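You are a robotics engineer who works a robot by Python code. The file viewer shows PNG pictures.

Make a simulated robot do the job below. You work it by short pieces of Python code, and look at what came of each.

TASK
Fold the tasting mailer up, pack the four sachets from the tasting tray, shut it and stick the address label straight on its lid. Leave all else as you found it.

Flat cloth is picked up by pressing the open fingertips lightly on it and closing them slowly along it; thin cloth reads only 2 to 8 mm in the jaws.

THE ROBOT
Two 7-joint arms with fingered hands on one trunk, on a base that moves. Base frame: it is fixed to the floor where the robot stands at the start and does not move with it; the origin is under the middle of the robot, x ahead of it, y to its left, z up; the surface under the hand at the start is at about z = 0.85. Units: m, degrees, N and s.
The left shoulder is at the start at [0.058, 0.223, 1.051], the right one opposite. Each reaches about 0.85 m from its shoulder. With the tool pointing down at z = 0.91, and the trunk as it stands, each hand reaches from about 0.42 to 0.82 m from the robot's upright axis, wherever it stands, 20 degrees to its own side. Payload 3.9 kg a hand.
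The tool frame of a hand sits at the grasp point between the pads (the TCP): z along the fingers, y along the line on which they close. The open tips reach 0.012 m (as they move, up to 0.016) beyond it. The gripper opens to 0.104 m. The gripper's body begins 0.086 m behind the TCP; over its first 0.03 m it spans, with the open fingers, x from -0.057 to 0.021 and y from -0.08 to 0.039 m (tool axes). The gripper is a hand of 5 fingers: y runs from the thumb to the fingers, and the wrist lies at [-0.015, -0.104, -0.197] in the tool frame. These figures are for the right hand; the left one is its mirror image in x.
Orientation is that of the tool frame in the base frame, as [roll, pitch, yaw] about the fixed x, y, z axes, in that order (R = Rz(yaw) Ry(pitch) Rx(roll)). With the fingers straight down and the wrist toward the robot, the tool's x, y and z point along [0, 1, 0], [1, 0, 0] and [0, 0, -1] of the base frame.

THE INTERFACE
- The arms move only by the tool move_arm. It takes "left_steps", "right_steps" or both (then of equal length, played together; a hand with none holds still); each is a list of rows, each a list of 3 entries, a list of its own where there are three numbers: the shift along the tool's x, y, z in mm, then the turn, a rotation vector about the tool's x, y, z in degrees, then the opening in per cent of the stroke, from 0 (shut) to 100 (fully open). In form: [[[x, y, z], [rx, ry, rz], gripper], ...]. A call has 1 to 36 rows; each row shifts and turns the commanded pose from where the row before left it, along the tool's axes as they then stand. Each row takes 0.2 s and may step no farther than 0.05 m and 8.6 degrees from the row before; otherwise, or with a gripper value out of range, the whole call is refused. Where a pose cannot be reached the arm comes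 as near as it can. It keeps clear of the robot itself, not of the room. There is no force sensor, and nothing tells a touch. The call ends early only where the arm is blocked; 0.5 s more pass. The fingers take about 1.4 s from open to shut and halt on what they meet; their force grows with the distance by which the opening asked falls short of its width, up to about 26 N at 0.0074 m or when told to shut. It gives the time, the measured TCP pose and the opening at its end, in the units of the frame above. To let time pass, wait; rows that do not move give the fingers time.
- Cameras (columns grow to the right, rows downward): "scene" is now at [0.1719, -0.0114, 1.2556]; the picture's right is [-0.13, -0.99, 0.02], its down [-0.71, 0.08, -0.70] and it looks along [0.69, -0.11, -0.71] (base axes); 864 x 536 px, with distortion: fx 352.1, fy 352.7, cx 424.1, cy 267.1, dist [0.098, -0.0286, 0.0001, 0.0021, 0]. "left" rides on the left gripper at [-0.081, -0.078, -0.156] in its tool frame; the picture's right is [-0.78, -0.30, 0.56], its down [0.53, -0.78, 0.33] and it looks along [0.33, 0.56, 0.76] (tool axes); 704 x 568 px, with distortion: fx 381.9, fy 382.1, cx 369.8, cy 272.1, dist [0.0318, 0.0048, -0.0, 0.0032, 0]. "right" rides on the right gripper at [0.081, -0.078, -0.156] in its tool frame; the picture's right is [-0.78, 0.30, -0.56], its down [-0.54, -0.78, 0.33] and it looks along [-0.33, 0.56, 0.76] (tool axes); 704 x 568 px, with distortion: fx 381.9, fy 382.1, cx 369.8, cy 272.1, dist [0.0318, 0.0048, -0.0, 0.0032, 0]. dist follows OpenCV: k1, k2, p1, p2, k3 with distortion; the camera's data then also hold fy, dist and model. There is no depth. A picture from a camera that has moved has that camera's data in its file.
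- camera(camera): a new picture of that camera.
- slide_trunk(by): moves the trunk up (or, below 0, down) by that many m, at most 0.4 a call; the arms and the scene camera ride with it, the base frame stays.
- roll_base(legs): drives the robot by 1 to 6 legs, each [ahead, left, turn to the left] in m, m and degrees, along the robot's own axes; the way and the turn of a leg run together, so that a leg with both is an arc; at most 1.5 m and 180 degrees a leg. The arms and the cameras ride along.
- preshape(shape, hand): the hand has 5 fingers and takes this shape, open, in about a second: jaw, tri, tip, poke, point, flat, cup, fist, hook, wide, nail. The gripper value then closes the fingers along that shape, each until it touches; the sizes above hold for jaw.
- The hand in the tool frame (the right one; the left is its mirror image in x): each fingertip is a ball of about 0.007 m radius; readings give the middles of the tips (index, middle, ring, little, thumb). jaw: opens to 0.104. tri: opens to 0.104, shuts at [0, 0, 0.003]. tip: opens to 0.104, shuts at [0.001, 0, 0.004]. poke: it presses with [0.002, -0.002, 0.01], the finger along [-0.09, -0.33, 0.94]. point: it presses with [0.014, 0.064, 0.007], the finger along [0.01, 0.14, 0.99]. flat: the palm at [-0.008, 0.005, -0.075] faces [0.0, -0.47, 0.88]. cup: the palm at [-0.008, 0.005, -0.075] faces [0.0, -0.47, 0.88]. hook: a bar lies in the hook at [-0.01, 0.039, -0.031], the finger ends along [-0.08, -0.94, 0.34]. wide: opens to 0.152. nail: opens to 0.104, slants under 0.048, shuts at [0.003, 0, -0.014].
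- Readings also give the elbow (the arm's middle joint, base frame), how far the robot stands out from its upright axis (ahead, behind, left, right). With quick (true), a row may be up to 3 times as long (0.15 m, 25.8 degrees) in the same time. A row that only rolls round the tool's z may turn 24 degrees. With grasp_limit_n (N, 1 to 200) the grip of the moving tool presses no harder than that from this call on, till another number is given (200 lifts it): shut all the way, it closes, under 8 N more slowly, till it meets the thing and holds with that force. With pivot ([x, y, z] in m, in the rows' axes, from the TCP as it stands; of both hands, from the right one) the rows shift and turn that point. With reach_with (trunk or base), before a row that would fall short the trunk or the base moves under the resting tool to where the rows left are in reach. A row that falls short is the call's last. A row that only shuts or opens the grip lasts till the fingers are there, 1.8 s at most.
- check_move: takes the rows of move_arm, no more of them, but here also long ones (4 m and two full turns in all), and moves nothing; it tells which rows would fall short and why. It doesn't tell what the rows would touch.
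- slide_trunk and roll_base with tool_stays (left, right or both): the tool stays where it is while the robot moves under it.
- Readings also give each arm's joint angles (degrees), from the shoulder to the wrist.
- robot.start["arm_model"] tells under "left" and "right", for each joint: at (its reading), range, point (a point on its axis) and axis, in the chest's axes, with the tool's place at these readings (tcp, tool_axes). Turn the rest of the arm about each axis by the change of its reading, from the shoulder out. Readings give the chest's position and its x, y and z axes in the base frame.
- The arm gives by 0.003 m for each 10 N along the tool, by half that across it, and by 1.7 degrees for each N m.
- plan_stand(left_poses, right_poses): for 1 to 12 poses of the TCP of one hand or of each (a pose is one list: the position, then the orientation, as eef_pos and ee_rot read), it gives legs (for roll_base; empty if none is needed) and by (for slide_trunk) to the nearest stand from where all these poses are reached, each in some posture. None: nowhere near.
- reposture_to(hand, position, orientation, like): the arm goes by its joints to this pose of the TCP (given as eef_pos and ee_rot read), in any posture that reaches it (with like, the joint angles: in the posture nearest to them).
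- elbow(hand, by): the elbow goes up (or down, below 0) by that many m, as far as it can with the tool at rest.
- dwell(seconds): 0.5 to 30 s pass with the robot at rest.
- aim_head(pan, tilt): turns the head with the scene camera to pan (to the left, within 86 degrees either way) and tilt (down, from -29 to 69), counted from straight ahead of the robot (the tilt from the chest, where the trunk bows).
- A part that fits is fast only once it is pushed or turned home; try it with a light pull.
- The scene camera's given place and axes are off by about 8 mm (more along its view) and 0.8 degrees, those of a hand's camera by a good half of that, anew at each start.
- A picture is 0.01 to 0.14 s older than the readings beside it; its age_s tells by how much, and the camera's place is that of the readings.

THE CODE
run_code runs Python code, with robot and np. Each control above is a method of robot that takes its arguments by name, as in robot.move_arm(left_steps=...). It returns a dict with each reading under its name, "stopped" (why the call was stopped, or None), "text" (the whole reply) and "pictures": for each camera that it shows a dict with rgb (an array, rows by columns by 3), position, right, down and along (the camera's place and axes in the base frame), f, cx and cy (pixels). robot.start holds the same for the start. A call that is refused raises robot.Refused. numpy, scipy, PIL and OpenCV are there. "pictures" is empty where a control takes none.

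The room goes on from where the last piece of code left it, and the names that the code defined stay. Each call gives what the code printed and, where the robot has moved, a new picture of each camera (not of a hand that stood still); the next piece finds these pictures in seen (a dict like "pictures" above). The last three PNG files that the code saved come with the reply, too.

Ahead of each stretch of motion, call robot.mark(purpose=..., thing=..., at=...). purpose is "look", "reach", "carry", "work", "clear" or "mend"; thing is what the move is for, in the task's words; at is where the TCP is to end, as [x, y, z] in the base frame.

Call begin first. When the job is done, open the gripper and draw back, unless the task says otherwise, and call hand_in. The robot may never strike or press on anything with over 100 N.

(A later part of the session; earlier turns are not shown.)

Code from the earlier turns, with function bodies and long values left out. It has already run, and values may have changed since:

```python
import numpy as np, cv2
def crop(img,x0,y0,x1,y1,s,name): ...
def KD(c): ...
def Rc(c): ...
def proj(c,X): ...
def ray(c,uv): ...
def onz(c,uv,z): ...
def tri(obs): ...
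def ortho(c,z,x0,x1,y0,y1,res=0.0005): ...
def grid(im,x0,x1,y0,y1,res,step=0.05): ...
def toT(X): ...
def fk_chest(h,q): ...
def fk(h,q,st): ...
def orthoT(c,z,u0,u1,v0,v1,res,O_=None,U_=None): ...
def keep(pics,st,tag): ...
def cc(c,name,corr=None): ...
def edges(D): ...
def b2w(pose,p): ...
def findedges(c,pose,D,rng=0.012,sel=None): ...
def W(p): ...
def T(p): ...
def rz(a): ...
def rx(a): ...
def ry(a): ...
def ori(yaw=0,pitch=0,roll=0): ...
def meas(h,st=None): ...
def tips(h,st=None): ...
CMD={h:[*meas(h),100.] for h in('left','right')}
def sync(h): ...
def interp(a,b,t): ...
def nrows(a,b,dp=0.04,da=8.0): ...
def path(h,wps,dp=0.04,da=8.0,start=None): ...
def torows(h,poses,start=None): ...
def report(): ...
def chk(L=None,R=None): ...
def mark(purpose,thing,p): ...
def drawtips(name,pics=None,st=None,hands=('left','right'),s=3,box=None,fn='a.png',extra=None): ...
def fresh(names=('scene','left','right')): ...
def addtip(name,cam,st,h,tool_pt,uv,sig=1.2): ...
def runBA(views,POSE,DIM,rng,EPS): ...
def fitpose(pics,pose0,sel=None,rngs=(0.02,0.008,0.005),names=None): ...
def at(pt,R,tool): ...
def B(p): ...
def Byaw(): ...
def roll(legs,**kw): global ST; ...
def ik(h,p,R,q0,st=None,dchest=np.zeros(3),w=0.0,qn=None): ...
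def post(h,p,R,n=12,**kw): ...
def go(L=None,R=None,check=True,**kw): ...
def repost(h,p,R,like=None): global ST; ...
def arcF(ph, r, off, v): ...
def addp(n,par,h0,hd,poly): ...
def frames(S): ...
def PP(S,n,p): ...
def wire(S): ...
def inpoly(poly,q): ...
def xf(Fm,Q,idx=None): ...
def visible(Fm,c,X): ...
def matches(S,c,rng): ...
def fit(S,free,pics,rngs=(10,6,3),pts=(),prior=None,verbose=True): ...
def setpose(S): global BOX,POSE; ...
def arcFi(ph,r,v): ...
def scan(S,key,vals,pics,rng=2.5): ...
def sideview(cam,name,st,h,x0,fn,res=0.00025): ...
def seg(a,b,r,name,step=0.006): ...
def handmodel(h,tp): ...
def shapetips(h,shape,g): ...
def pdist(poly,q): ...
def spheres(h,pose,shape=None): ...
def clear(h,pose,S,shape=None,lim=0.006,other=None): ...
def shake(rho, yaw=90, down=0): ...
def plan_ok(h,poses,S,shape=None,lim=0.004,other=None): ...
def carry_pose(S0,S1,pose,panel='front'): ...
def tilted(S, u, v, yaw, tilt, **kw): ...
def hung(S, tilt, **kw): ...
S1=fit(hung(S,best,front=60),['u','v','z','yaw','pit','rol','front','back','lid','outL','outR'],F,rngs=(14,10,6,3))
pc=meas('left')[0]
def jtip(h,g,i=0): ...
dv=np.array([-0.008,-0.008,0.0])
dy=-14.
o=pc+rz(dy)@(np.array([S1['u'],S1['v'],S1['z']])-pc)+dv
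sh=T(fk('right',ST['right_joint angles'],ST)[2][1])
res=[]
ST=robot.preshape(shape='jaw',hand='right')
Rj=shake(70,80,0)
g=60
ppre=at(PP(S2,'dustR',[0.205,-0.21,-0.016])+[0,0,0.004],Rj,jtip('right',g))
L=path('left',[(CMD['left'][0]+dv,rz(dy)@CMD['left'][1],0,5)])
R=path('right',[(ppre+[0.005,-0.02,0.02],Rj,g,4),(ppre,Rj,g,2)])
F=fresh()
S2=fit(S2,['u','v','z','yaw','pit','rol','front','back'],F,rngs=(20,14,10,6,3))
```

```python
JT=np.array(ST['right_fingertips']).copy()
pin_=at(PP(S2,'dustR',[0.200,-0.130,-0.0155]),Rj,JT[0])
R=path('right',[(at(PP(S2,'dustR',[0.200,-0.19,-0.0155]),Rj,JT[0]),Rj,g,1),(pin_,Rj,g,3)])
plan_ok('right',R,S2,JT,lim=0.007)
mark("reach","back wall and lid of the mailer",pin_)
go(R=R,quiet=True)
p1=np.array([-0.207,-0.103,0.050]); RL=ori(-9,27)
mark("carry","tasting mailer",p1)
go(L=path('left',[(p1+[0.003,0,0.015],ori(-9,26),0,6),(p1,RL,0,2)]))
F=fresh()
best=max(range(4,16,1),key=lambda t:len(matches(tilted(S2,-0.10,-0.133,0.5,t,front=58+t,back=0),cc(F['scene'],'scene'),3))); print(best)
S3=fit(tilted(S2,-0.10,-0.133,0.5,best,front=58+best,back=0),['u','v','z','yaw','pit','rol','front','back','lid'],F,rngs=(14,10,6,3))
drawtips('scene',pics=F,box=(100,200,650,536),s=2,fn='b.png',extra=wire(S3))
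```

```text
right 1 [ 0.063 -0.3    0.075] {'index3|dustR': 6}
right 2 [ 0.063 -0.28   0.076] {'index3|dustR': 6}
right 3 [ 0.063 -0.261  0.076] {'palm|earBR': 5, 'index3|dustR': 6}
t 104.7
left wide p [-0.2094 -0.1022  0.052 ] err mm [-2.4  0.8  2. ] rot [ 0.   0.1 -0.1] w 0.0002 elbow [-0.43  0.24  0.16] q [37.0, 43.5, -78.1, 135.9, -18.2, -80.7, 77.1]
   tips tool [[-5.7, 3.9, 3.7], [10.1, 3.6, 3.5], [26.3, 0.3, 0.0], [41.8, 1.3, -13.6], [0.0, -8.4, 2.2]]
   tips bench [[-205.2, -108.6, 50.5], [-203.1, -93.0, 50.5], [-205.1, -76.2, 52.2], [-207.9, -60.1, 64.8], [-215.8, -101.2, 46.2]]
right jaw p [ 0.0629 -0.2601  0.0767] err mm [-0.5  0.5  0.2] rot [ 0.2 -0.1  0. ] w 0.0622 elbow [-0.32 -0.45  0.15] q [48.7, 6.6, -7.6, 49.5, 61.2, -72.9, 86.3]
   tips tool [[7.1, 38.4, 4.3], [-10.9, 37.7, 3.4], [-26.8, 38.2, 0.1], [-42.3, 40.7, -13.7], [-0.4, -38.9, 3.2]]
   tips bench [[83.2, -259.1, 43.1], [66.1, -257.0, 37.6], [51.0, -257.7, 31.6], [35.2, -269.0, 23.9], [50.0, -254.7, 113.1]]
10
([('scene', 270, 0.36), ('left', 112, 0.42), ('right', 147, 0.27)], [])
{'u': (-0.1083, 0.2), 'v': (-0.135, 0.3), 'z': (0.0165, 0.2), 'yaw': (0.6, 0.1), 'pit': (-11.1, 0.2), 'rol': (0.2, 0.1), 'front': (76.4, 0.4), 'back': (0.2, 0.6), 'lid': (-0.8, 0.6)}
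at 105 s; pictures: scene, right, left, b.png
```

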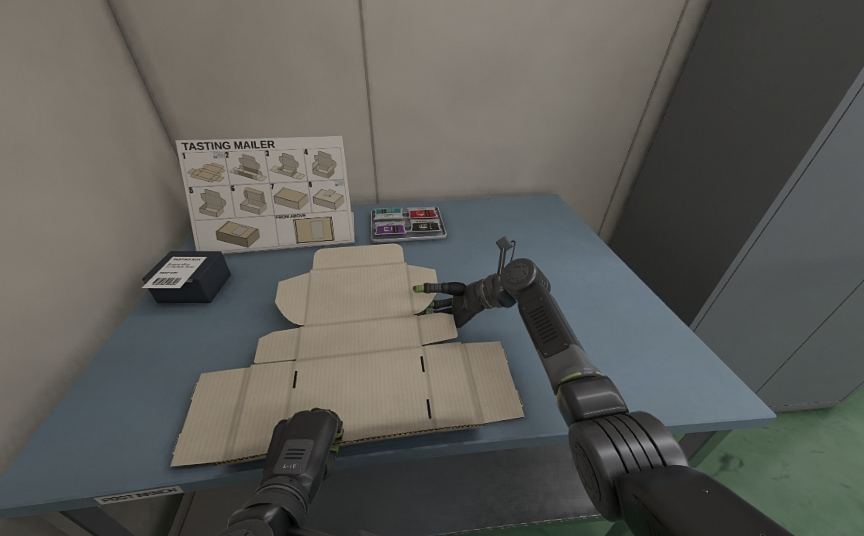

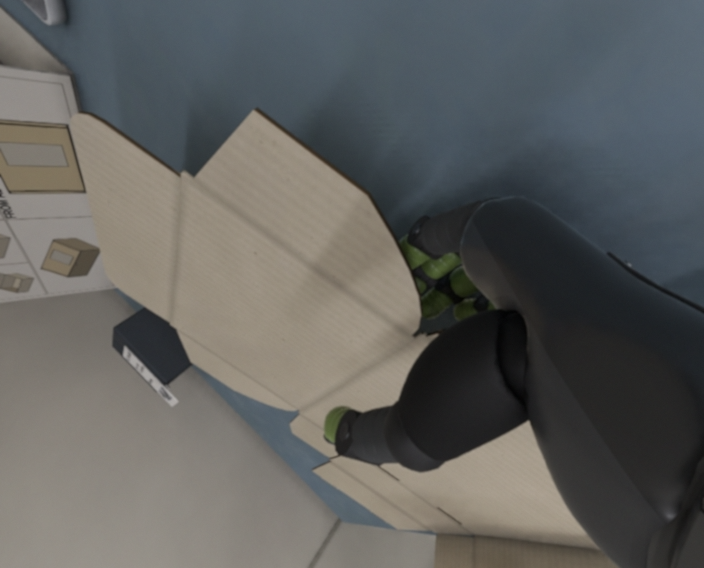

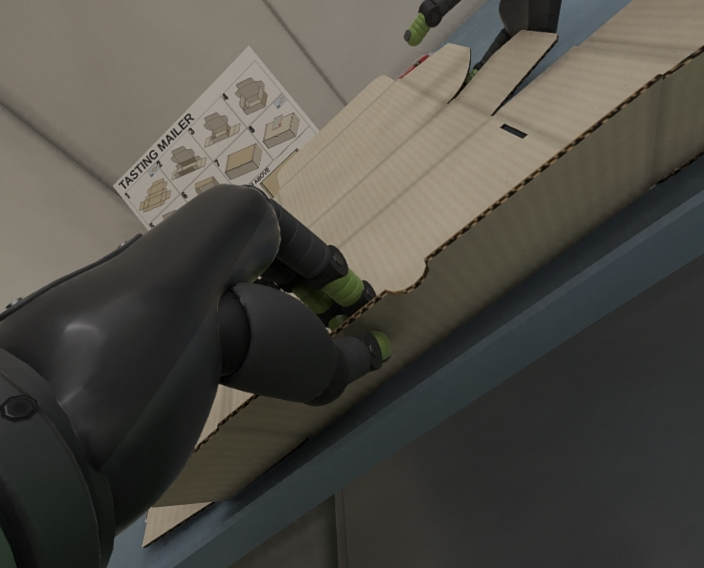

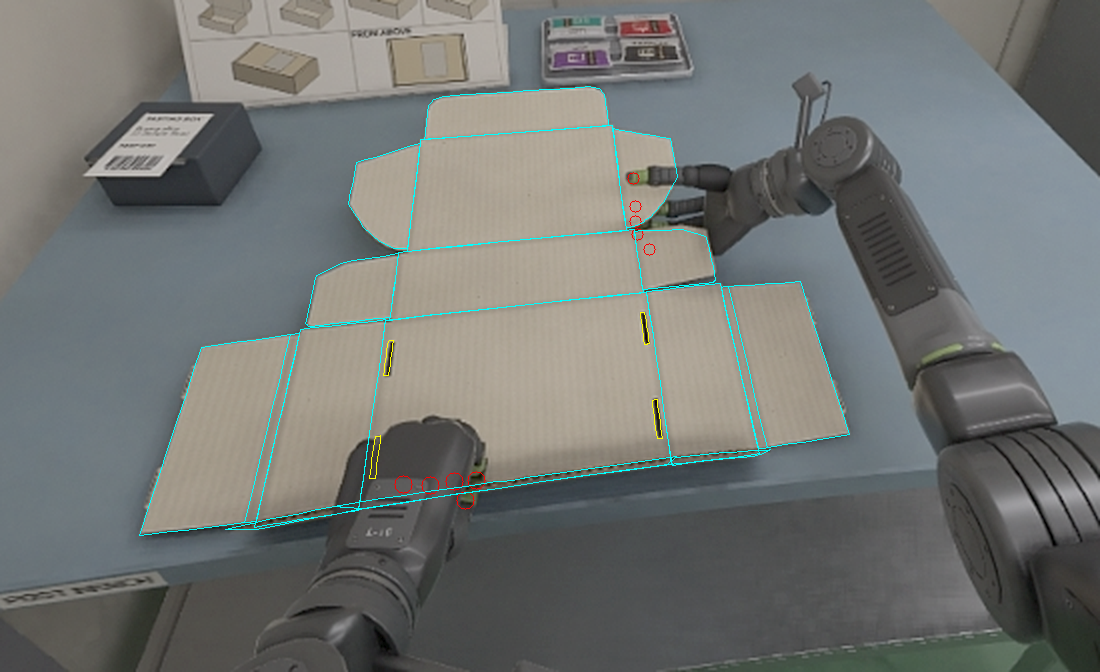

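```python
mark("reach","base of the mailer",[-0.13,-0.2,0.03])
go(L=path('left',[(None,None,22,1)]),grasp_limit_n=200,quiet=True)
p0=CMD['left'][0].copy()
go(L=path('left',[(p0+[-0.018,0,0.04],None,22,1),([-0.17,-0.17,0.105],ori(-10,25),22,3)]),quiet=True)
ST=robot.preshape(shape='poke',hand='left'); CMD['left'][2]=100; report()
F=fresh()
S3=fit(S3,['u','v','z','yaw','pit','rol','front','back','lid','earBR'],F,rngs=(10,6,3))
drawtips('scene',pics=F,box=(100,200,650,536),s=2,fn='b.png',extra=wire(S3))
```

```text
left poke p [-0.1681 -0.1698  0.1054] err mm [1.9 0.2 0.4] rot [-0.2  0.1  0.1] w 0.0 elbow [-0.36  0.17  0.16] q [47.6, 28.4, -73.0, 129.8, -4.4, -89.7, 69.3]
   tips tool [[-2.7, 3.5, 4.0], [10.1, -2.1, -45.1], [24.8, -7.5, -48.5], [37.9, -8.1, -57.1], [-11.0, -0.6, -35.9]]
   tips bench [[-163.8, -173.3, 103.3], [-187.1, -156.2, 145.3], [-190.8, -140.6, 146.1], [-192.6, -127.0, 153.7], [-185.6, -177.9, 137.6]]
right jaw p [ 0.0646 -0.2609  0.0756] err mm [ 1.2 -0.4 -0.9] rot [ 0.2 -0.2  0.1] w 0.0622 elbow [-0.32 -0.45  0.15] q [48.6, 6.6, -7.6, 50.0, 61.1, -73.0, 86.7]
   tips tool [[6.4, 37.8, 3.7], [-10.9, 37.7, 3.4], [-26.8, 38.2, 0.1], [-42.3, 40.7, -13.7], [-0.4, -38.9, 3.2]]
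   tips bench [[83.9, -260.4, 42.2], [67.7, -257.9, 36.4], [52.6, -258.7, 30.6], [36.8, -269.9, 22.9], [51.7, -255.5, 112.0]]
([('scene', 61, 0.9), ('left', 34, 0.66), ('right', 37, 0.7)], [])
{'u': (-0.1069, 0.5), 'v': (-0.1531, 0.8), 'z': (0.0155, 0.6), 'yaw': (3.7, 0.2), 'pit': (-13.2, 0.6), 'rol': (-0.5, 0.2), 'front': (74.8, 1.5), 'back': (-8.3, 1.7), 'lid': (0.8, 1.7), 'earBR': (-9.6, 1.8)}
at 109 s; pictures: scene, left, b.png
```

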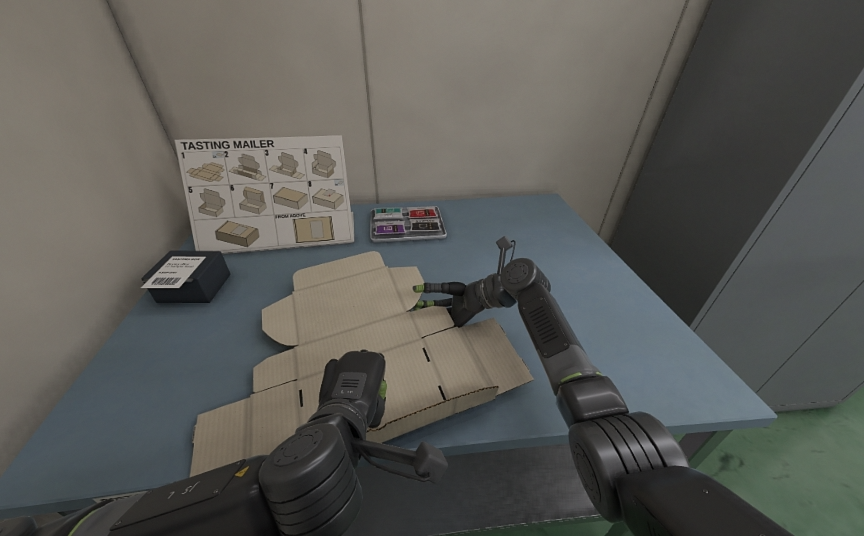

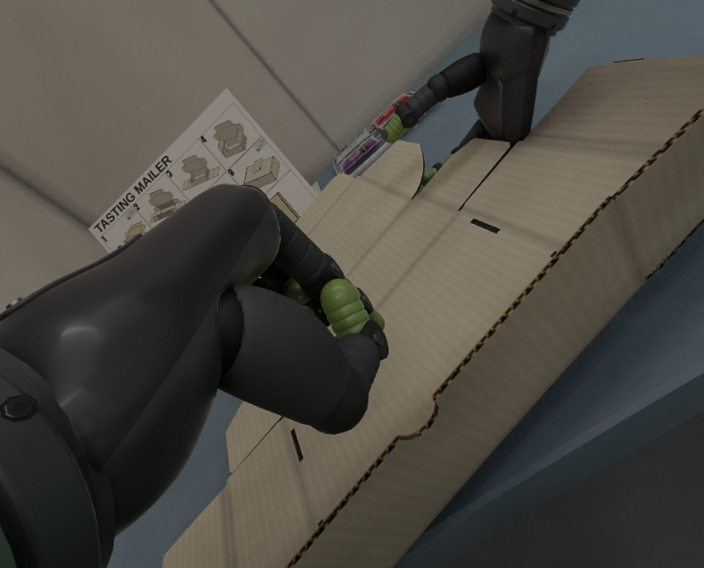

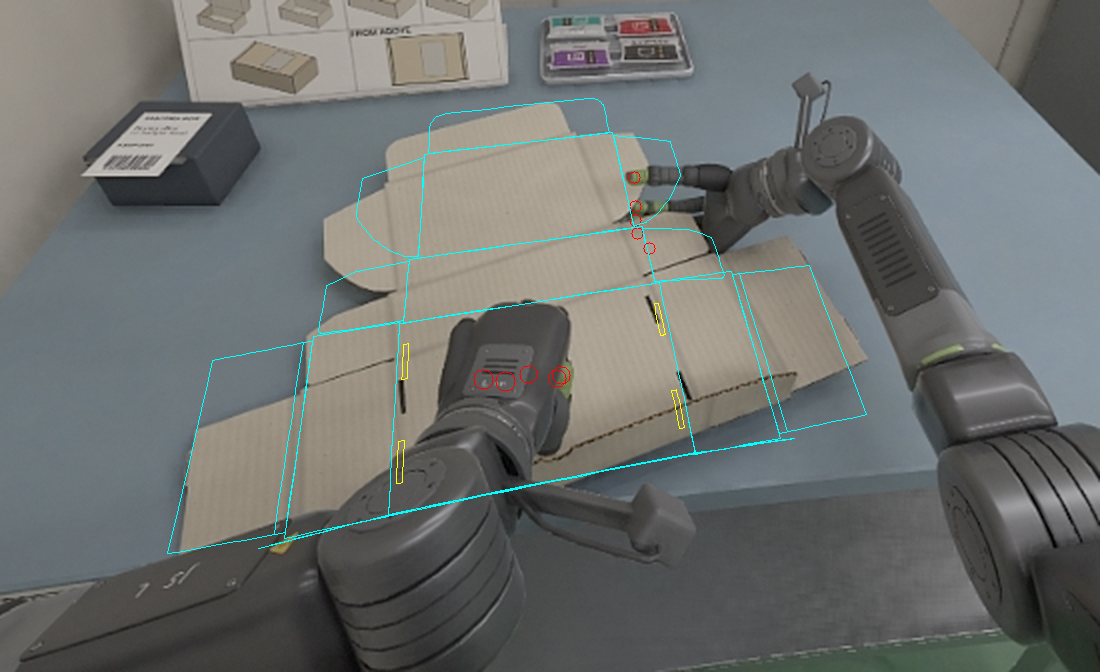

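```python
pts=[('scene','inR',(0.0737,-0.279),(494.5,318)),('scene','inR',(-0.0737,-0.279),(533,378)),('scene','inL',(0.0737,0.279),(197,413.5)),('scene','dustL',(0.28,0.1786),(261.5,308.5)),('scene','dustL',(0.222,0.1786),(262,328.5)),('scene','earBL',(0.137,0.1955),(253.5,366)),('left','inR',(0.0737,-0.279),(587,66)),('left','base',(0.042,-0.1172),(485,226)),('scene','earFR',(-0.137,-0.1955),(498,386))]
S3=fit(dict(S3,yaw=12,back=0,earBR=0,lid=0),['u','v','z','yaw','pit','rol','front'],F,rngs=(0,),pts=pts)
S3=fit(S3,['u','v','z','yaw','pit','rol','front','back','lid','earBR','outL','outR','dustR'],F,rngs=(8,5,3))
drawtips('scene',pics=F,box=(100,200,650,536),s=2,fn='b.png',extra=wire(S3))
drawtips('right',pics=F,s=2,fn='c.png',extra=wire(S3))
print(clear('right',[*meas('right'),60],S3,lim=0.01))
Fm=frames(S3); print('tips in lid frame',np.round((tips('right')-Fm['lid'][1])@Fm['lid'][0],3))
for n,q in (('inL',(-0.0737,0.279)),('inL',(0.0737,0.279)),('inR',(-0.0737,-0.279)),('base',(-0.08,0.124)),('base',(-0.08,-0.124)),('base',(0.08,0.124)),('base',(0.08,-0.124))): print(n,q,np.round(PP(S3,n,q),3))
```

```text
([], [[-1.7, -1.5], [-0.4, 0.2], [1.3, 0.7], [-0.2, -0.0], [-0.3, 0.2], [-0.8, -0.1], [1.8, 0.5], [-1.1, -0.9], [-0.2, 0.1]])
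{'u': (-0.1148, 1.3), 'v': (-0.1553, 1.1), 'z': (0.0196, 2.1), 'yaw': (12.6, 0.3), 'pit': (-5.4, 0.9), 'rol': (-4.6, 0.4), 'front': (81.6, 2.8)}
([('scene', 236, 0.36), ('left', 166, 0.27), ('right', 104, 0.42)], [])
{'u': (-0.1178, 0.4), 'v': (-0.1568, 0.4), 'z': (0.0199, 0.5), 'yaw': (12.8, 0.1), 'pit': (-5.6, 0.2), 'rol': (-4.6, 0.1), 'front': (84.1, 0.4), 'back': (0.8, 0.7), 'lid': (-0.9, 0.8), 'earBR': (1.3, 1.3), 'outL': (2.3, 0.3), 'outR': (0.7, 0.4), 'dustR': (2.2, 0.8)}
{'palm|earBR': -6, 'palm|outR': -2, 'index3|dustR': -1, 'little1|earBR': 0, 'palm|stripR': 0, 'palm|inR': 0, 'ring1|earBR': 4}
tips in lid frame [[ 0.175 -0.146 -0.007]
 [ 0.159 -0.139 -0.011]
 [ 0.144 -0.136 -0.015]
 [ 0.125 -0.143 -0.022]
 [ 0.152 -0.14   0.066]]
inL (-0.0737, 0.279) [-0.25   0.099 -0.003]
inL (0.0737, 0.279) [-0.106  0.131  0.011]
inR (-0.0737, -0.279) [-0.13  -0.445  0.037]
base (-0.08, 0.124) [-0.222 -0.054  0.002]
base (-0.08, -0.124) [-0.169 -0.295  0.022]
base (0.08, 0.124) [-0.067 -0.018  0.018]
base (0.08, -0.124) [-0.014 -0.26   0.038]
at 109 s; pictures: b.png, c.png
```

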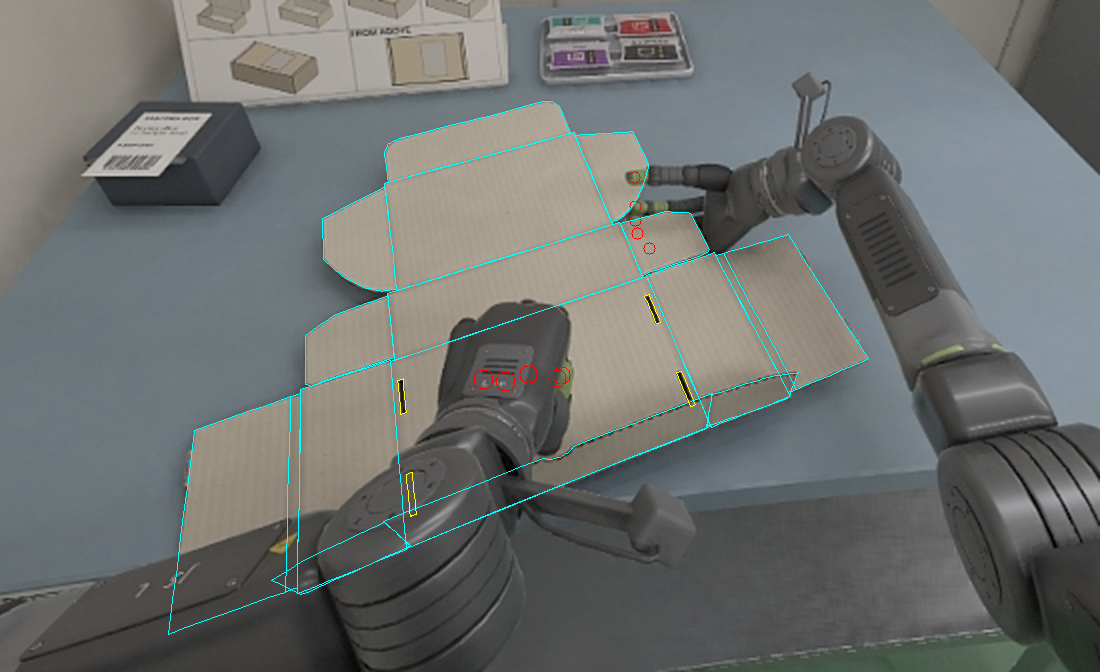

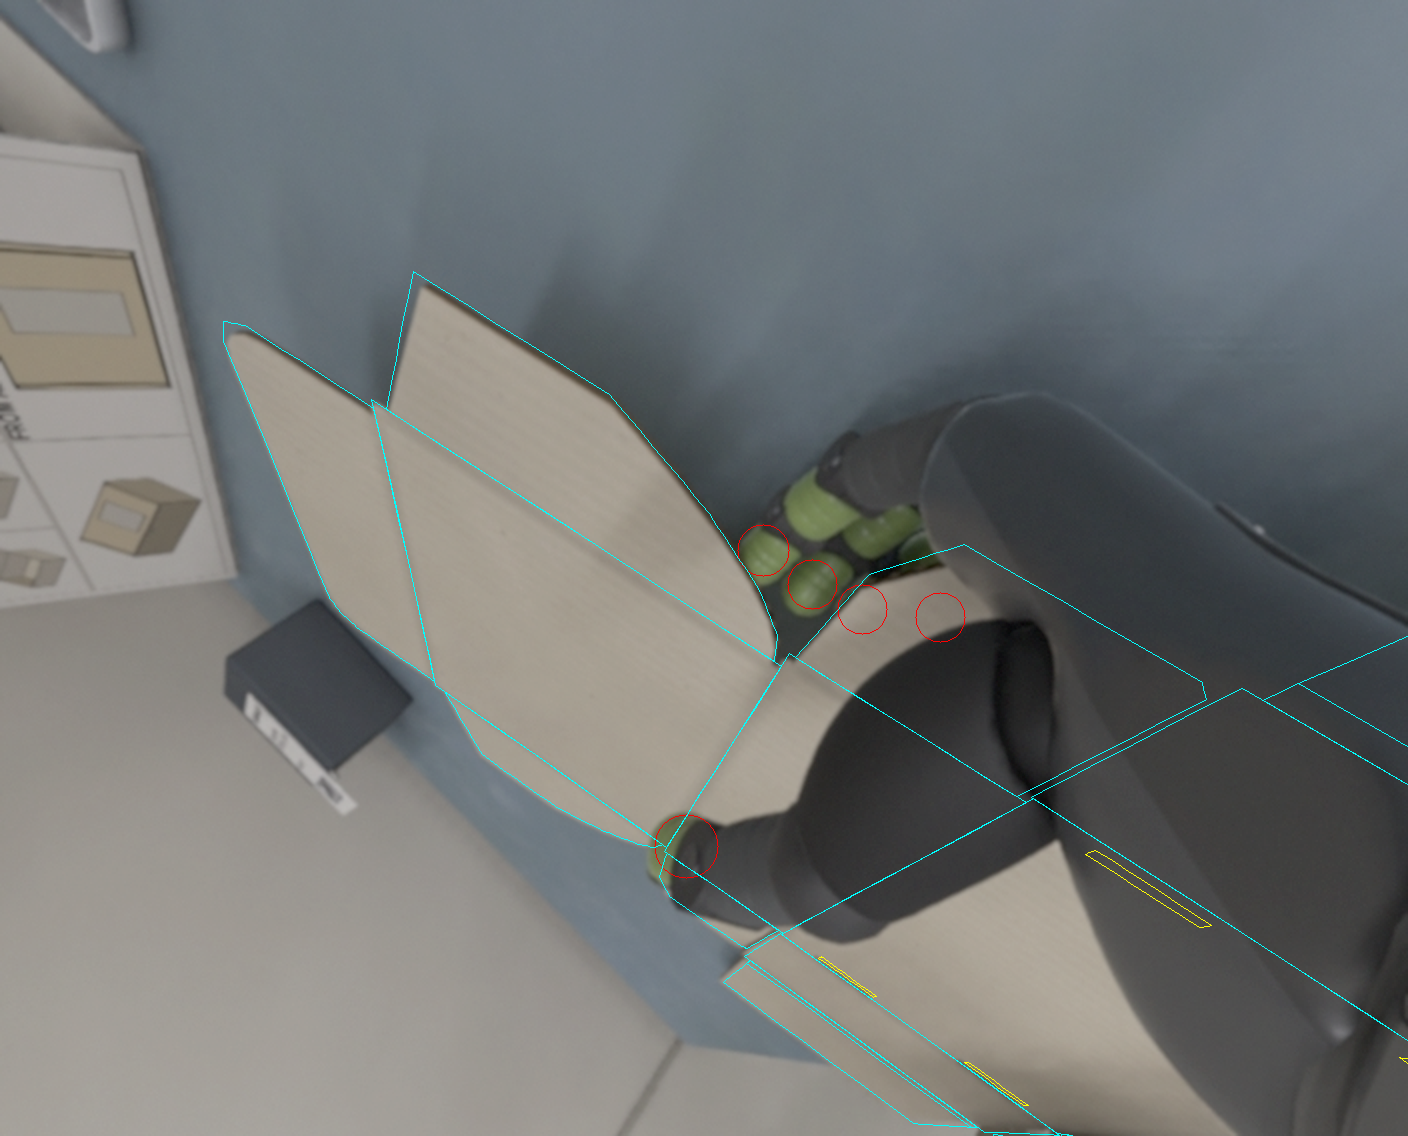

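```python
PK=np.array(ST['left_fingertips']).copy(); PT=PK[0]
RL=ori(-35,30)
L=path('left',[(at([-0.235,-0.12,0.115],ori(-25,27),PT),ori(-25,27),100,2),(at([-0.250,-0.097,0.085],RL,PT),RL,100,2),(at([-0.246,-0.097,0.055],RL,PT),RL,100,1),(at([-0.192,-0.054,0.055],RL,PT),RL,100,5)])
plan_ok('left',L[:6],S3,PK,lim=0.006)
chk(L=L)
```

```text
left 5 [-0.249 -0.092  0.057] {'ring2|front': 6}
left hand would fall short: row 3 (row 3: joint 4 at its end (1 is at the shoulder); short by 0.02 m and 3.0 degrees; another posture of the arm reaches the last pose; with reach_with the robot looks for a place from which the rows are in reach)
left fingertips at the last pose, as now bent (base frame): [[0.348, 0.017, 0.905], [0.34, 0.048, 0.944], [0.35, 0.062, 0.946], [0.358, 0.073, 0.952], [0.327, 0.031, 0.939]]
at 109 s; pictures: scene
```

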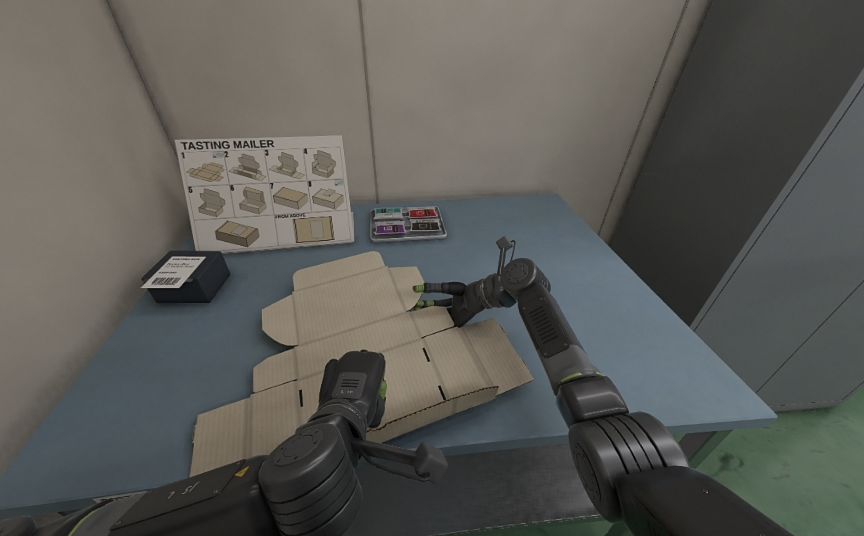

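```python
for yw,pt in ((-48,33),(-55,35)):
    RL=ori(yw,pt); Rm=ori(yw*0.75,29)
    L=path('left',[(at([-0.205,-0.145,0.107],Rm,PT),Rm,100,2),(at([-0.247,-0.103,0.100],RL,PT),RL,100,2),(at([-0.248,-0.100,0.056],RL,PT),RL,100,2),(at([-0.194,-0.056,0.056],RL,PT),RL,100,5)])
    print(yw,len(L)); plan_ok('left',L[:-5],S3,PK,lim=0.006); chk(L=L)
```

```text
-48 13
left 7 [-0.249 -0.094  0.057] {'ring3|front': 3, 'ring2|front': 3}
every row is in reach
left fingertips at the last pose, as now bent (base frame): [[0.345, 0.015, 0.906], [0.344, 0.049, 0.943], [0.356, 0.06, 0.945], [0.367, 0.07, 0.951], [0.327, 0.036, 0.938]]
-55 13
left 7 [-0.249 -0.094  0.057] {'ring2|front': 0, 'ring3|front': 1, 'ring2|earFL': 5, 'ring3|earFL': 6}
every row is in reach
left fingertips at the last pose, as now bent (base frame): [[0.345, 0.015, 0.906], [0.348, 0.051, 0.942], [0.362, 0.06, 0.943], [0.373, 0.069, 0.949], [0.33, 0.039, 0.938]]
at 109 s; pictures: scene
```

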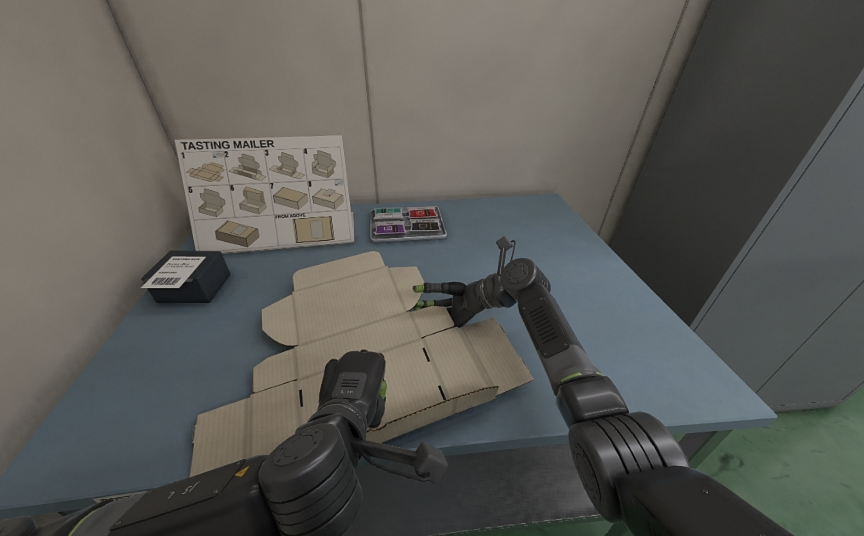

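```python
RL=ori(-48,32); Rm=ori(-36,29)
L=path('left',[(at([-0.205,-0.145,0.107],Rm,PT),Rm,100,2),(at([-0.247,-0.103,0.100],RL,PT),RL,100,2),(at([-0.246,-0.100,0.064],RL,PT),RL,100,1),(at([-0.197,-0.058,0.060],RL,PT),RL,100,5)])
mark("mend","tasting mailer",L[-1][0])
go(L=L)
F=fresh()
cands=[tilted(S3,u,v,yw,t,front=74,outL=0,outR=0,dustR=0,earBR=0,back=0,lid=0) for u in(-0.095,-0.085) for v in(-0.15,-0.14,-0.13) for yw in(0,3,6) for t in(9,)]
s=max(cands,key=lambda s:len(matches(s,cc(F['scene'],'scene'),3)))
S4=fit(s,['u','v','z','yaw','pit','rol','front'],F,rngs=(14,10,6,3))
drawtips('scene',pics=F,box=(100,200,650,536),s=2,fn='b.png',extra=wire(S4))
Fm=frames(S4); print('tips in lid frame',np.round((tips('right')-Fm['lid'][1])@Fm['lid'][0],3))
```

```text
t 113.0
left poke p [-0.2004 -0.0513  0.0618] err mm [-2.   1.1  0.3] rot [ 0.1 -0.1 -0.1] w 0.0 elbow [-0.49  0.33  0.27] q [43.3, 70.8, -75.6, 125.3, 2.4, -9.8, 59.5]
   tips tool [[-3.2, -1.4, 2.8], [9.4, -4.9, -47.1], [24.3, -7.5, -54.4], [36.9, -7.8, -60.8], [-5.5, -2.8, -41.3]]
   tips bench [[-202.6, -53.7, 58.7], [-212.8, -23.4, 99.2], [-205.8, -8.9, 104.0], [-198.9, 2.2, 109.2], [-220.6, -37.0, 95.4]]
right jaw p [ 0.0629 -0.2595  0.0752] err mm [-0.5  1.  -1.3] rot [ 0.1 -0.   0.2] w 0.0632 elbow [-0.32 -0.45  0.15] q [48.7, 6.6, -7.6, 49.7, 61.1, -72.9, 86.5]
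   tips tool [[6.1, 39.2, 3.1], [-10.9, 37.7, 3.4], [-26.8, 38.2, 0.1], [-42.3, 40.7, -13.7], [-0.4, -38.9, 3.2]]
   tips bench [[82.2, -259.7, 40.4], [66.0, -256.5, 36.0], [50.9, -257.2, 30.2], [34.9, -268.4, 22.6], [50.1, -254.1, 111.7]]
([('scene', 266, 0.27), ('left', 176, 0.24), ('right', 142, 0.66)], [])
{'u': (-0.099, 0.2), 'v': (-0.123, 0.4), 'z': (0.0233, 0.2), 'yaw': (3.1, 0.1), 'pit': (-4.7, 0.1), 'rol': (-5.0, 0.1), 'front': (84.6, 0.3)}
tips in lid frame [[ 0.174 -0.146 -0.01 ]
 [ 0.158 -0.142 -0.013]
 [ 0.142 -0.141 -0.017]
 [ 0.125 -0.151 -0.024]
 [ 0.148 -0.145  0.064]]
at 113 s; pictures: scene, left, b.png
```

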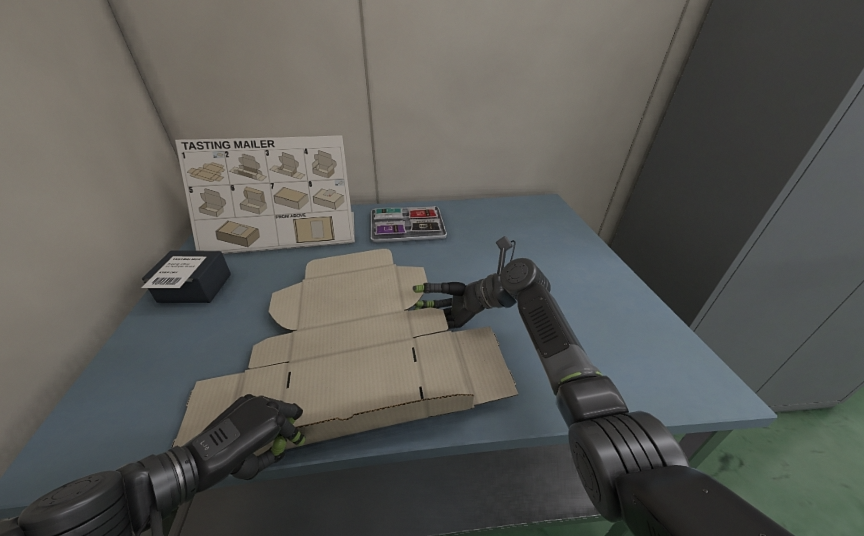

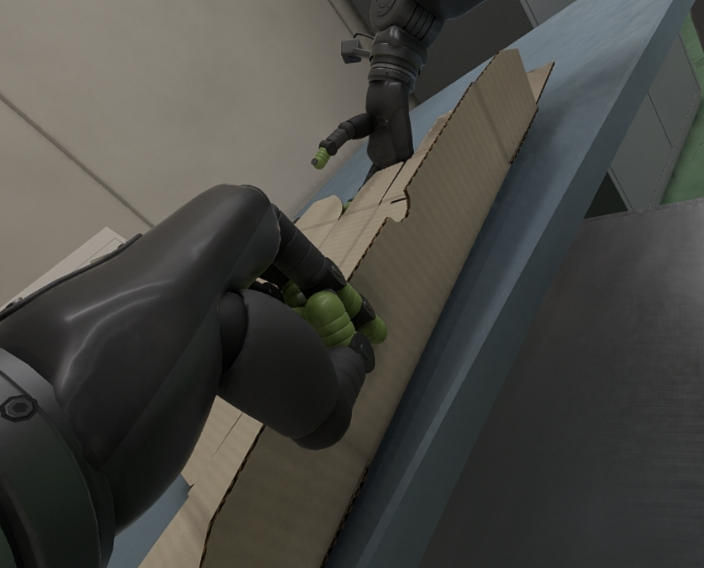

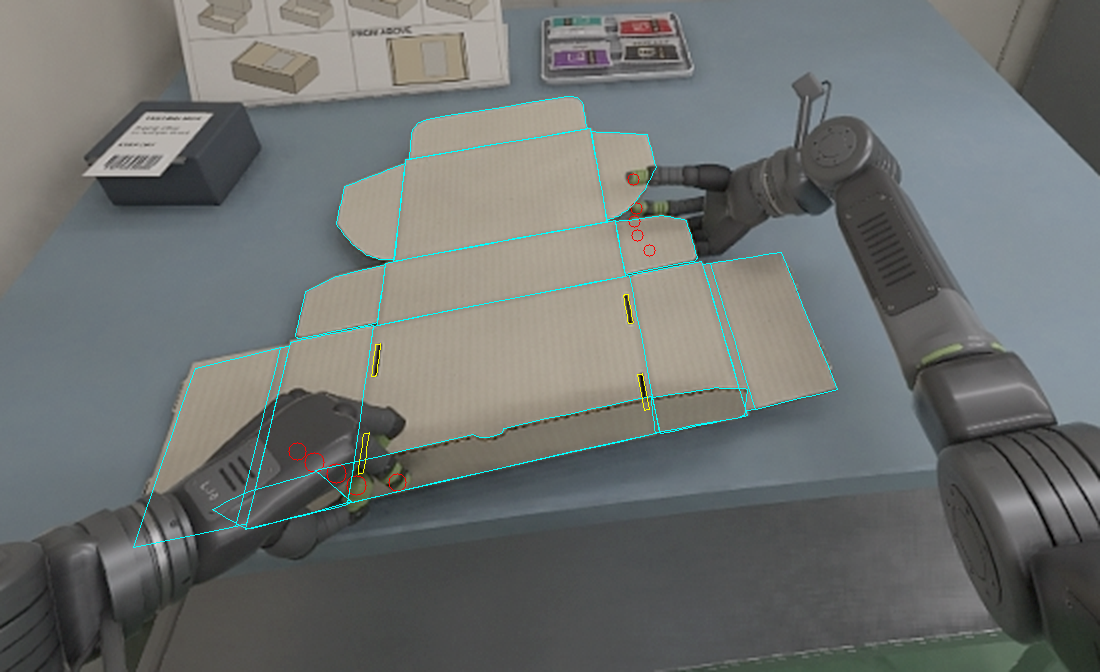

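```python
PK=np.array(ST['left_fingertips']).copy(); PT=PK[0]
Pm,rr,nn=handmodel('left',PK)
for k in ('thumb1','thumb2','thumb3','index1','middle1'): print(k,np.round(Pm[nn==k][-1],3))
S5=tilted(S4,-0.098,-0.123,3.1,9,front=84)
RL=ori(-12,12); ph=PP(S5,'base',[-0.008,-0.07,0.0075])
L=path('left',[(at([-0.212,-0.058,0.085],ori(-44,29),PT),ori(-44,29),100,1),(at([-0.185,-0.09,0.125],ori(-34,22),PT),ori(-34,22),100,2),(at(ph+[0.008,0,0.10],RL,PT),RL,100,4),(at(ph+[0.004,0,0.025],RL,PT),RL,100,2),(at(ph,RL,PT),RL,100,3)])
plan_ok('left',L[:-2],S4,PK,lim=0.008,other=lambda i:spheres('right',CMD['right'])); print(clear('left',L[-1],S5,PK,lim=0.01)); chk(L=L)
```

```text
thumb1 [-0.    -0.035 -0.056]
thumb2 [-0.004 -0.017 -0.026]
thumb3 [-0.006 -0.003 -0.041]
index1 [-0.005  0.022 -0.029]
middle1 [ 0.01   0.027 -0.03 ]
left 0 [-0.21  -0.056  0.088] {'index3|front': 7}
left 9 [-0.1   -0.19   0.041] {'index3|base': 2}
{'index3|base': 0}
every row is in reach
left fingertips at the last pose, as now bent (base frame): [[0.38, -0.145, 0.871], [0.375, -0.127, 0.919], [0.38, -0.111, 0.926], [0.385, -0.1, 0.932], [0.369, -0.141, 0.914]]
at 113 s; pictures: scene
```

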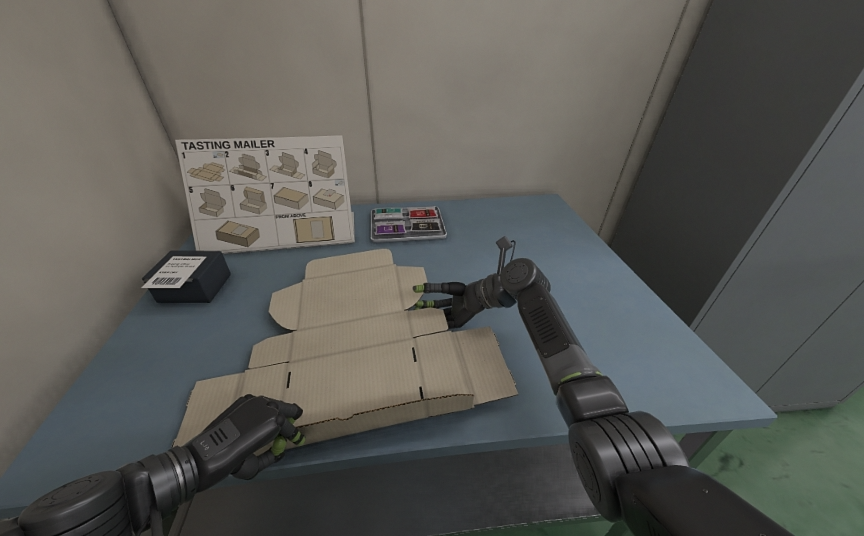

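```python
L[-1][0]=L[-1][0]+[0,0,0.001]
mark("reach","base of the mailer",L[-1][0])
go(L=L)
F=fresh()
S5=fit(S5,['u','v','z','yaw','pit','rol','front','back','lid','earBR','dustR'],F,rngs=(14,10,6,3))
drawtips('scene',pics=F,box=(100,200,650,536),s=2,fn='b.png',extra=wire(S5))
Fm=frames(S5); print('tips in lid frame',np.round((tips('right')-Fm['lid'][1])@Fm['lid'][0],3))
```

```text
t 115.9
left poke p [-0.1068 -0.1902  0.0268] err mm [-4.   0.3  1.3] rot [ 0.1  0.  -0. ] w 0.0 elbow [-0.31  0.15  0.21] q [62.4, 24.9, -86.3, 106.5, 15.5, -73.4, 76.4]
   tips tool [[-2.3, -1.2, 3.4], [9.4, -4.9, -47.1], [24.3, -7.5, -54.4], [36.9, -7.8, -60.8], [-5.5, -2.8, -41.3]]
   tips bench [[-107.7, -192.3, 23.2], [-119.0, -178.0, 71.9], [-119.9, -162.6, 78.5], [-118.9, -149.9, 84.7], [-119.0, -193.2, 66.6]]
right jaw p [ 0.0639 -0.2611  0.0758] err mm [ 0.5 -0.5 -0.7] rot [0.2 0.1 0.1] w 0.0643 elbow [-0.33 -0.45  0.15] q [48.5, 6.6, -7.6, 50.3, 61.0, -73.1, 86.8]
   tips tool [[5.5, 39.0, 5.3], [-10.9, 37.7, 3.4], [-26.8, 38.2, 0.1], [-42.3, 40.7, -13.7], [-0.4, -38.9, 3.2]]
   tips bench [[83.0, -258.9, 41.0], [67.1, -258.0, 36.7], [52.0, -258.7, 30.8], [36.1, -269.9, 23.1], [51.1, -255.7, 112.3]]
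([('scene', 218, 0.28), ('left', 114, 0.28), ('right', 132, 0.33)], [])
{'u': (-0.0972, 0.2), 'v': (-0.1247, 0.4), 'z': (0.0161, 0.3), 'yaw': (3.6, 0.1), 'pit': (-11.0, 0.2), 'rol': (0.3, 0.1), 'front': (84.9, 0.3), 'back': (-1.2, 0.6), 'lid': (0.5, 0.7), 'earBR': (2.6, 1.4), 'dustR': (4.5, 0.8)}
tips in lid frame [[ 0.173 -0.145 -0.006]
 [ 0.157 -0.143 -0.007]
 [ 0.141 -0.143 -0.01 ]
 [ 0.123 -0.153 -0.015]
 [ 0.155 -0.14   0.07 ]]
at 116 s; pictures: scene, left, b.png
```

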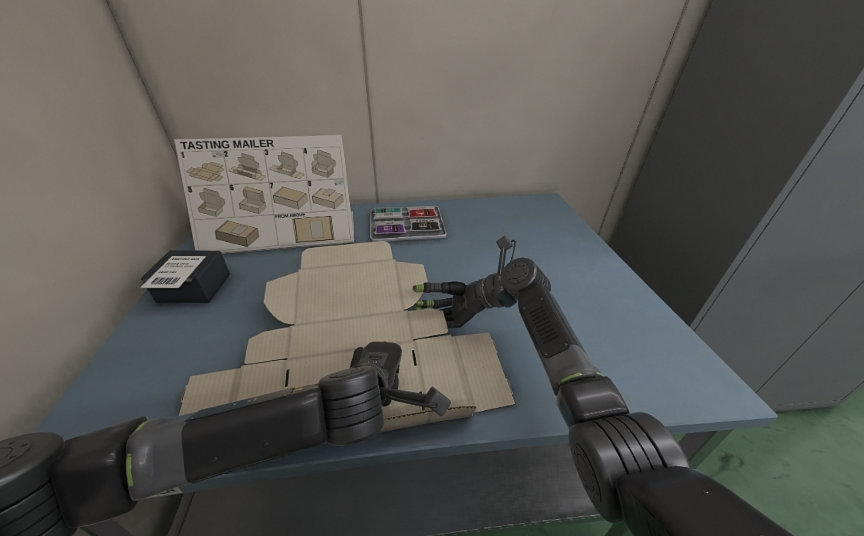

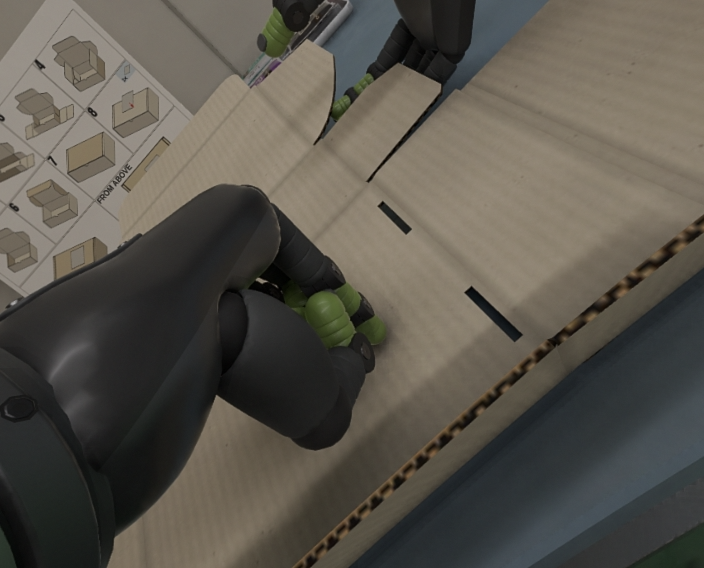

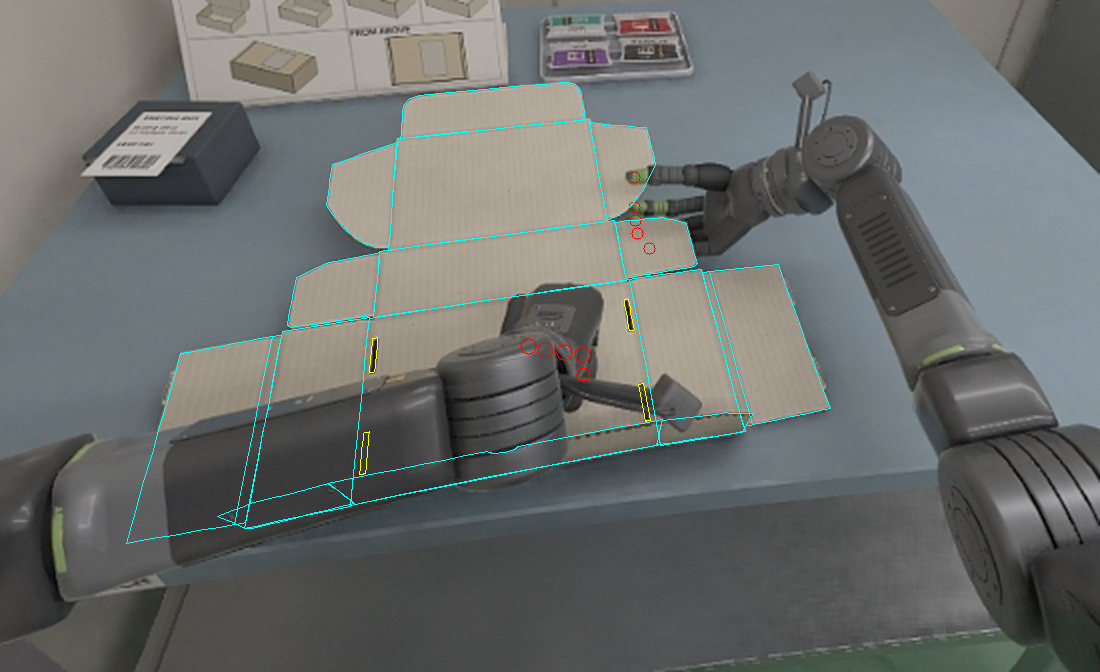

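```python
JT=shapetips('right','jaw',60); JT[0]=[0.006,0.0385,0.004]
def flat(S,**kw): 
    c=PP(S,'base',[-0.0797,0]); o=c+rz(S['yaw'])@[0.0797,0,0]; return dict(S,u=o[0],v=o[1],z=0.0028,pit=0.,rol=0.,**kw)
Sf=flat(S5,back=0,lid=0,earBR=0,dustR=0)
def backpose(Sf,thb,lidf,u_=0.195,v_=-0.124,off=-0.0095):
    s=dict(Sf,back=thb,lid=lidf); a=thb+lidf
    rho=float(np.interp(a,[20,50,90,135],[66,32,-5,-32])); dn=float(np.interp(a,[20,70,135],[0,2,16])); yw=float(np.interp(a,[20,60,100],[83,90,94]))
    R_=shake(rho,yw,dn); return [at(PP(s,'lid',[u_,v_,off]),R_,JT[0]),R_,60],s
Lh=[at(PP(Sf,'base',[-0.008,-0.07,0.0075]),ori(-12,28),PT),ori(-12,28),100]
q=np.array(ST['right_joint angles'])
for thb,lf in ((20,3),(35,5),(50,6),(70,7),(90,8),(105,8),(118,8),(126,8)):
    ps,s=backpose(Sf,thb,lf); q,e,el,wr,m=ik('right',ps[0],ps[1],q)
    print(thb,np.round(q),round(e,1),'wrist',np.round(wr,2),'elbow',np.round(el,2),clear('right',ps,s,JT,lim=0.005,other=spheres('left',Lh,PK)))
    print('      left',clear('left',Lh,s,PK,lim=0.005))
```

```text
20 [ 55.   7. -20.  38.  74. -63.  74.] 0.0 wrist [-0.   -0.43  0.15] elbow [-0.3  -0.45  0.18] {'little1|earBR': -8, 'palm|earBR': -3, 'ring1|earBR': -1, 'index3|dustR': 0, 'middle3|dustR': 1, 'little1|bench': 1, 'ring1|bench': 1}
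      left {'flange|front': -5, 'index3|base': 0, 'palm|front': 2, 'thumb1|front': 3, 'index3|bench': 3}
35 [ 46.  14. -26.  56.  81. -52.  64.] 0.0 wrist [-0.04 -0.43  0.15] elbow [-0.34 -0.49  0.14] {'little1|earBR': -9, 'palm|earBR': -1, 'index3|dustR': 0, 'middle3|dustR': 1, 'index1|dustR': 3, 'little3|earBR': 4, 'ring1|earBR': 4}
      left {'flange|front': -5, 'index3|base': 0, 'palm|front': 2, 'thumb1|front': 3, 'index3|bench': 3}
50 [ 40.  18. -27.  65.  89. -45.  47.] 0.0 wrist [-0.07 -0.44  0.14] elbow [-0.36 -0.51  0.13] {'little1|earBR': -4, 'index3|dustR': 0, 'palm|earBR': 1, 'middle3|dustR': 2, 'index1|dustR': 3, 'ring3|dustR': 4}
      left {'flange|front': -5, 'index3|base': 0, 'palm|front': 2, 'thumb1|front': 3, 'index3|bench': 3}
70 [ 32.  16. -19.  72.  95. -44.  22.] 0.0 wrist [-0.1  -0.45  0.12] elbow [-0.4 -0.5  0.1] {'index3|dustR': 0, 'middle3|dustR': 1, 'little1|earBR': 2, 'index1|dustR': 3, 'little3|earBR': 4, 'ring3|dustR': 4}
      left {'flange|front': -5, 'index3|base': 0, 'palm|front': 2, 'thumb1|front': 3, 'index3|bench': 3}
90 [ 26.  15. -13.  77. 100. -49.  -1.] 0.0 wrist [-0.13 -0.46  0.1 ] elbow [-0.43 -0.5   0.08] {'index3|dustR': 0, 'middle3|dustR': 0, 'little3|earBR': 2, 'ring3|dustR': 2, 'index1|dustR': 4}
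      left {'flange|front': -5, 'index3|base': 0, 'palm|front': 2, 'thumb1|front': 3, 'index3|bench': 3}
105 [ 21.  14. -10.  80. 103. -52. -13.] 0.0 wrist [-0.15 -0.46  0.09] elbow [-0.45 -0.5   0.07] {'middle3|dustR': -2, 'little3|earBR': -1, 'ring3|dustR': -1, 'index3|dustR': 0, 'little2|earBR': 4}
      left {'flange|front': -5, 'index3|base': 0, 'palm|front': 2, 'thumb1|front': 3, 'index3|bench': 3}
118 [ 18.  14.  -8.  81. 105. -56. -24.] 0.0 wrist [-0.16 -0.47  0.08] elbow [-0.46 -0.49  0.06] {'little3|earBR': -4, 'ring3|dustR': -3, 'middle3|dustR': -3, 'index3|dustR': 0, 'little2|earBR': 3, 'ring3|earBR': 4}
      left {'flange|front': -5, 'index3|base': 0, 'palm|front': 2, 'thumb1|front': 3, 'index3|bench': 3}
126 [ 17.  13.  -7.  81. 107. -58. -31.] 0.0 wrist [-0.17 -0.47  0.06] elbow [-0.47 -0.49  0.06] {'little3|earBR': -5, 'ring3|dustR': -5, 'middle3|dustR': -4, 'index3|dustR': 0, 'little2|earBR': 2, 'ring3|earBR': 4}
      left {'flange|front': -5, 'index3|base': 0, 'palm|lid': 0, 'palm|front': 2, 'thumb1|front': 3, 'ring1|lid': 3, 'index3|bench': 3}
at 116 s; pictures: none, as the robot has not moved
```

```python
R_=shake(64,82,-1); p=at(PP(S5,'lid',[0.198,-0.126,-0.0095]),R_,JT[0])
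print(clear('right',[p,R_,60],S5,JT,lim=0.005))
mark("work","back wall and lid of the mailer",p)
go(R=path('right',[(p,R_,60,3)]),quiet=True)
F=fresh(); S5=fit(S5,['u','v','z','yaw','pit','rol','back','lid','earBR','dustR'],F,rngs=(10,6,3))
Fm=frames(S5); print('tips in lid frame',np.round((tips('right')-Fm['lid'][1])@Fm['lid'][0],3))
drawtips('scene',pics=F,box=(100,200,650,536),s=2,fn='b.png',extra=wire(S5))
```

```text
{'palm|earBR': -11, 'little1|earBR': -1, 'index3|dustR': 1, 'ring1|earBR': 4, 'middle3|dustR': 5}
([('scene', 199, 0.31), ('left', 85, 0.3), ('right', 113, 0.36)], [])
{'u': (-0.087, 0.5), 'v': (-0.1177, 0.5), 'z': (0.0193, 0.7), 'yaw': (8.3, 0.1), 'pit': (-8.9, 0.3), 'rol': (-0.6, 0.2), 'back': (-0.6, 0.7), 'lid': (1.6, 0.7), 'earBR': (-7.6, 1.6), 'dustR': (4.3, 0.9)}
tips in lid frame [[ 0.176 -0.146 -0.005]
 [ 0.16  -0.142 -0.01 ]
 [ 0.145 -0.141 -0.014]
 [ 0.127 -0.151 -0.021]
 [ 0.15  -0.138  0.067]]
at 117 s; pictures: scene, right, b.png
```

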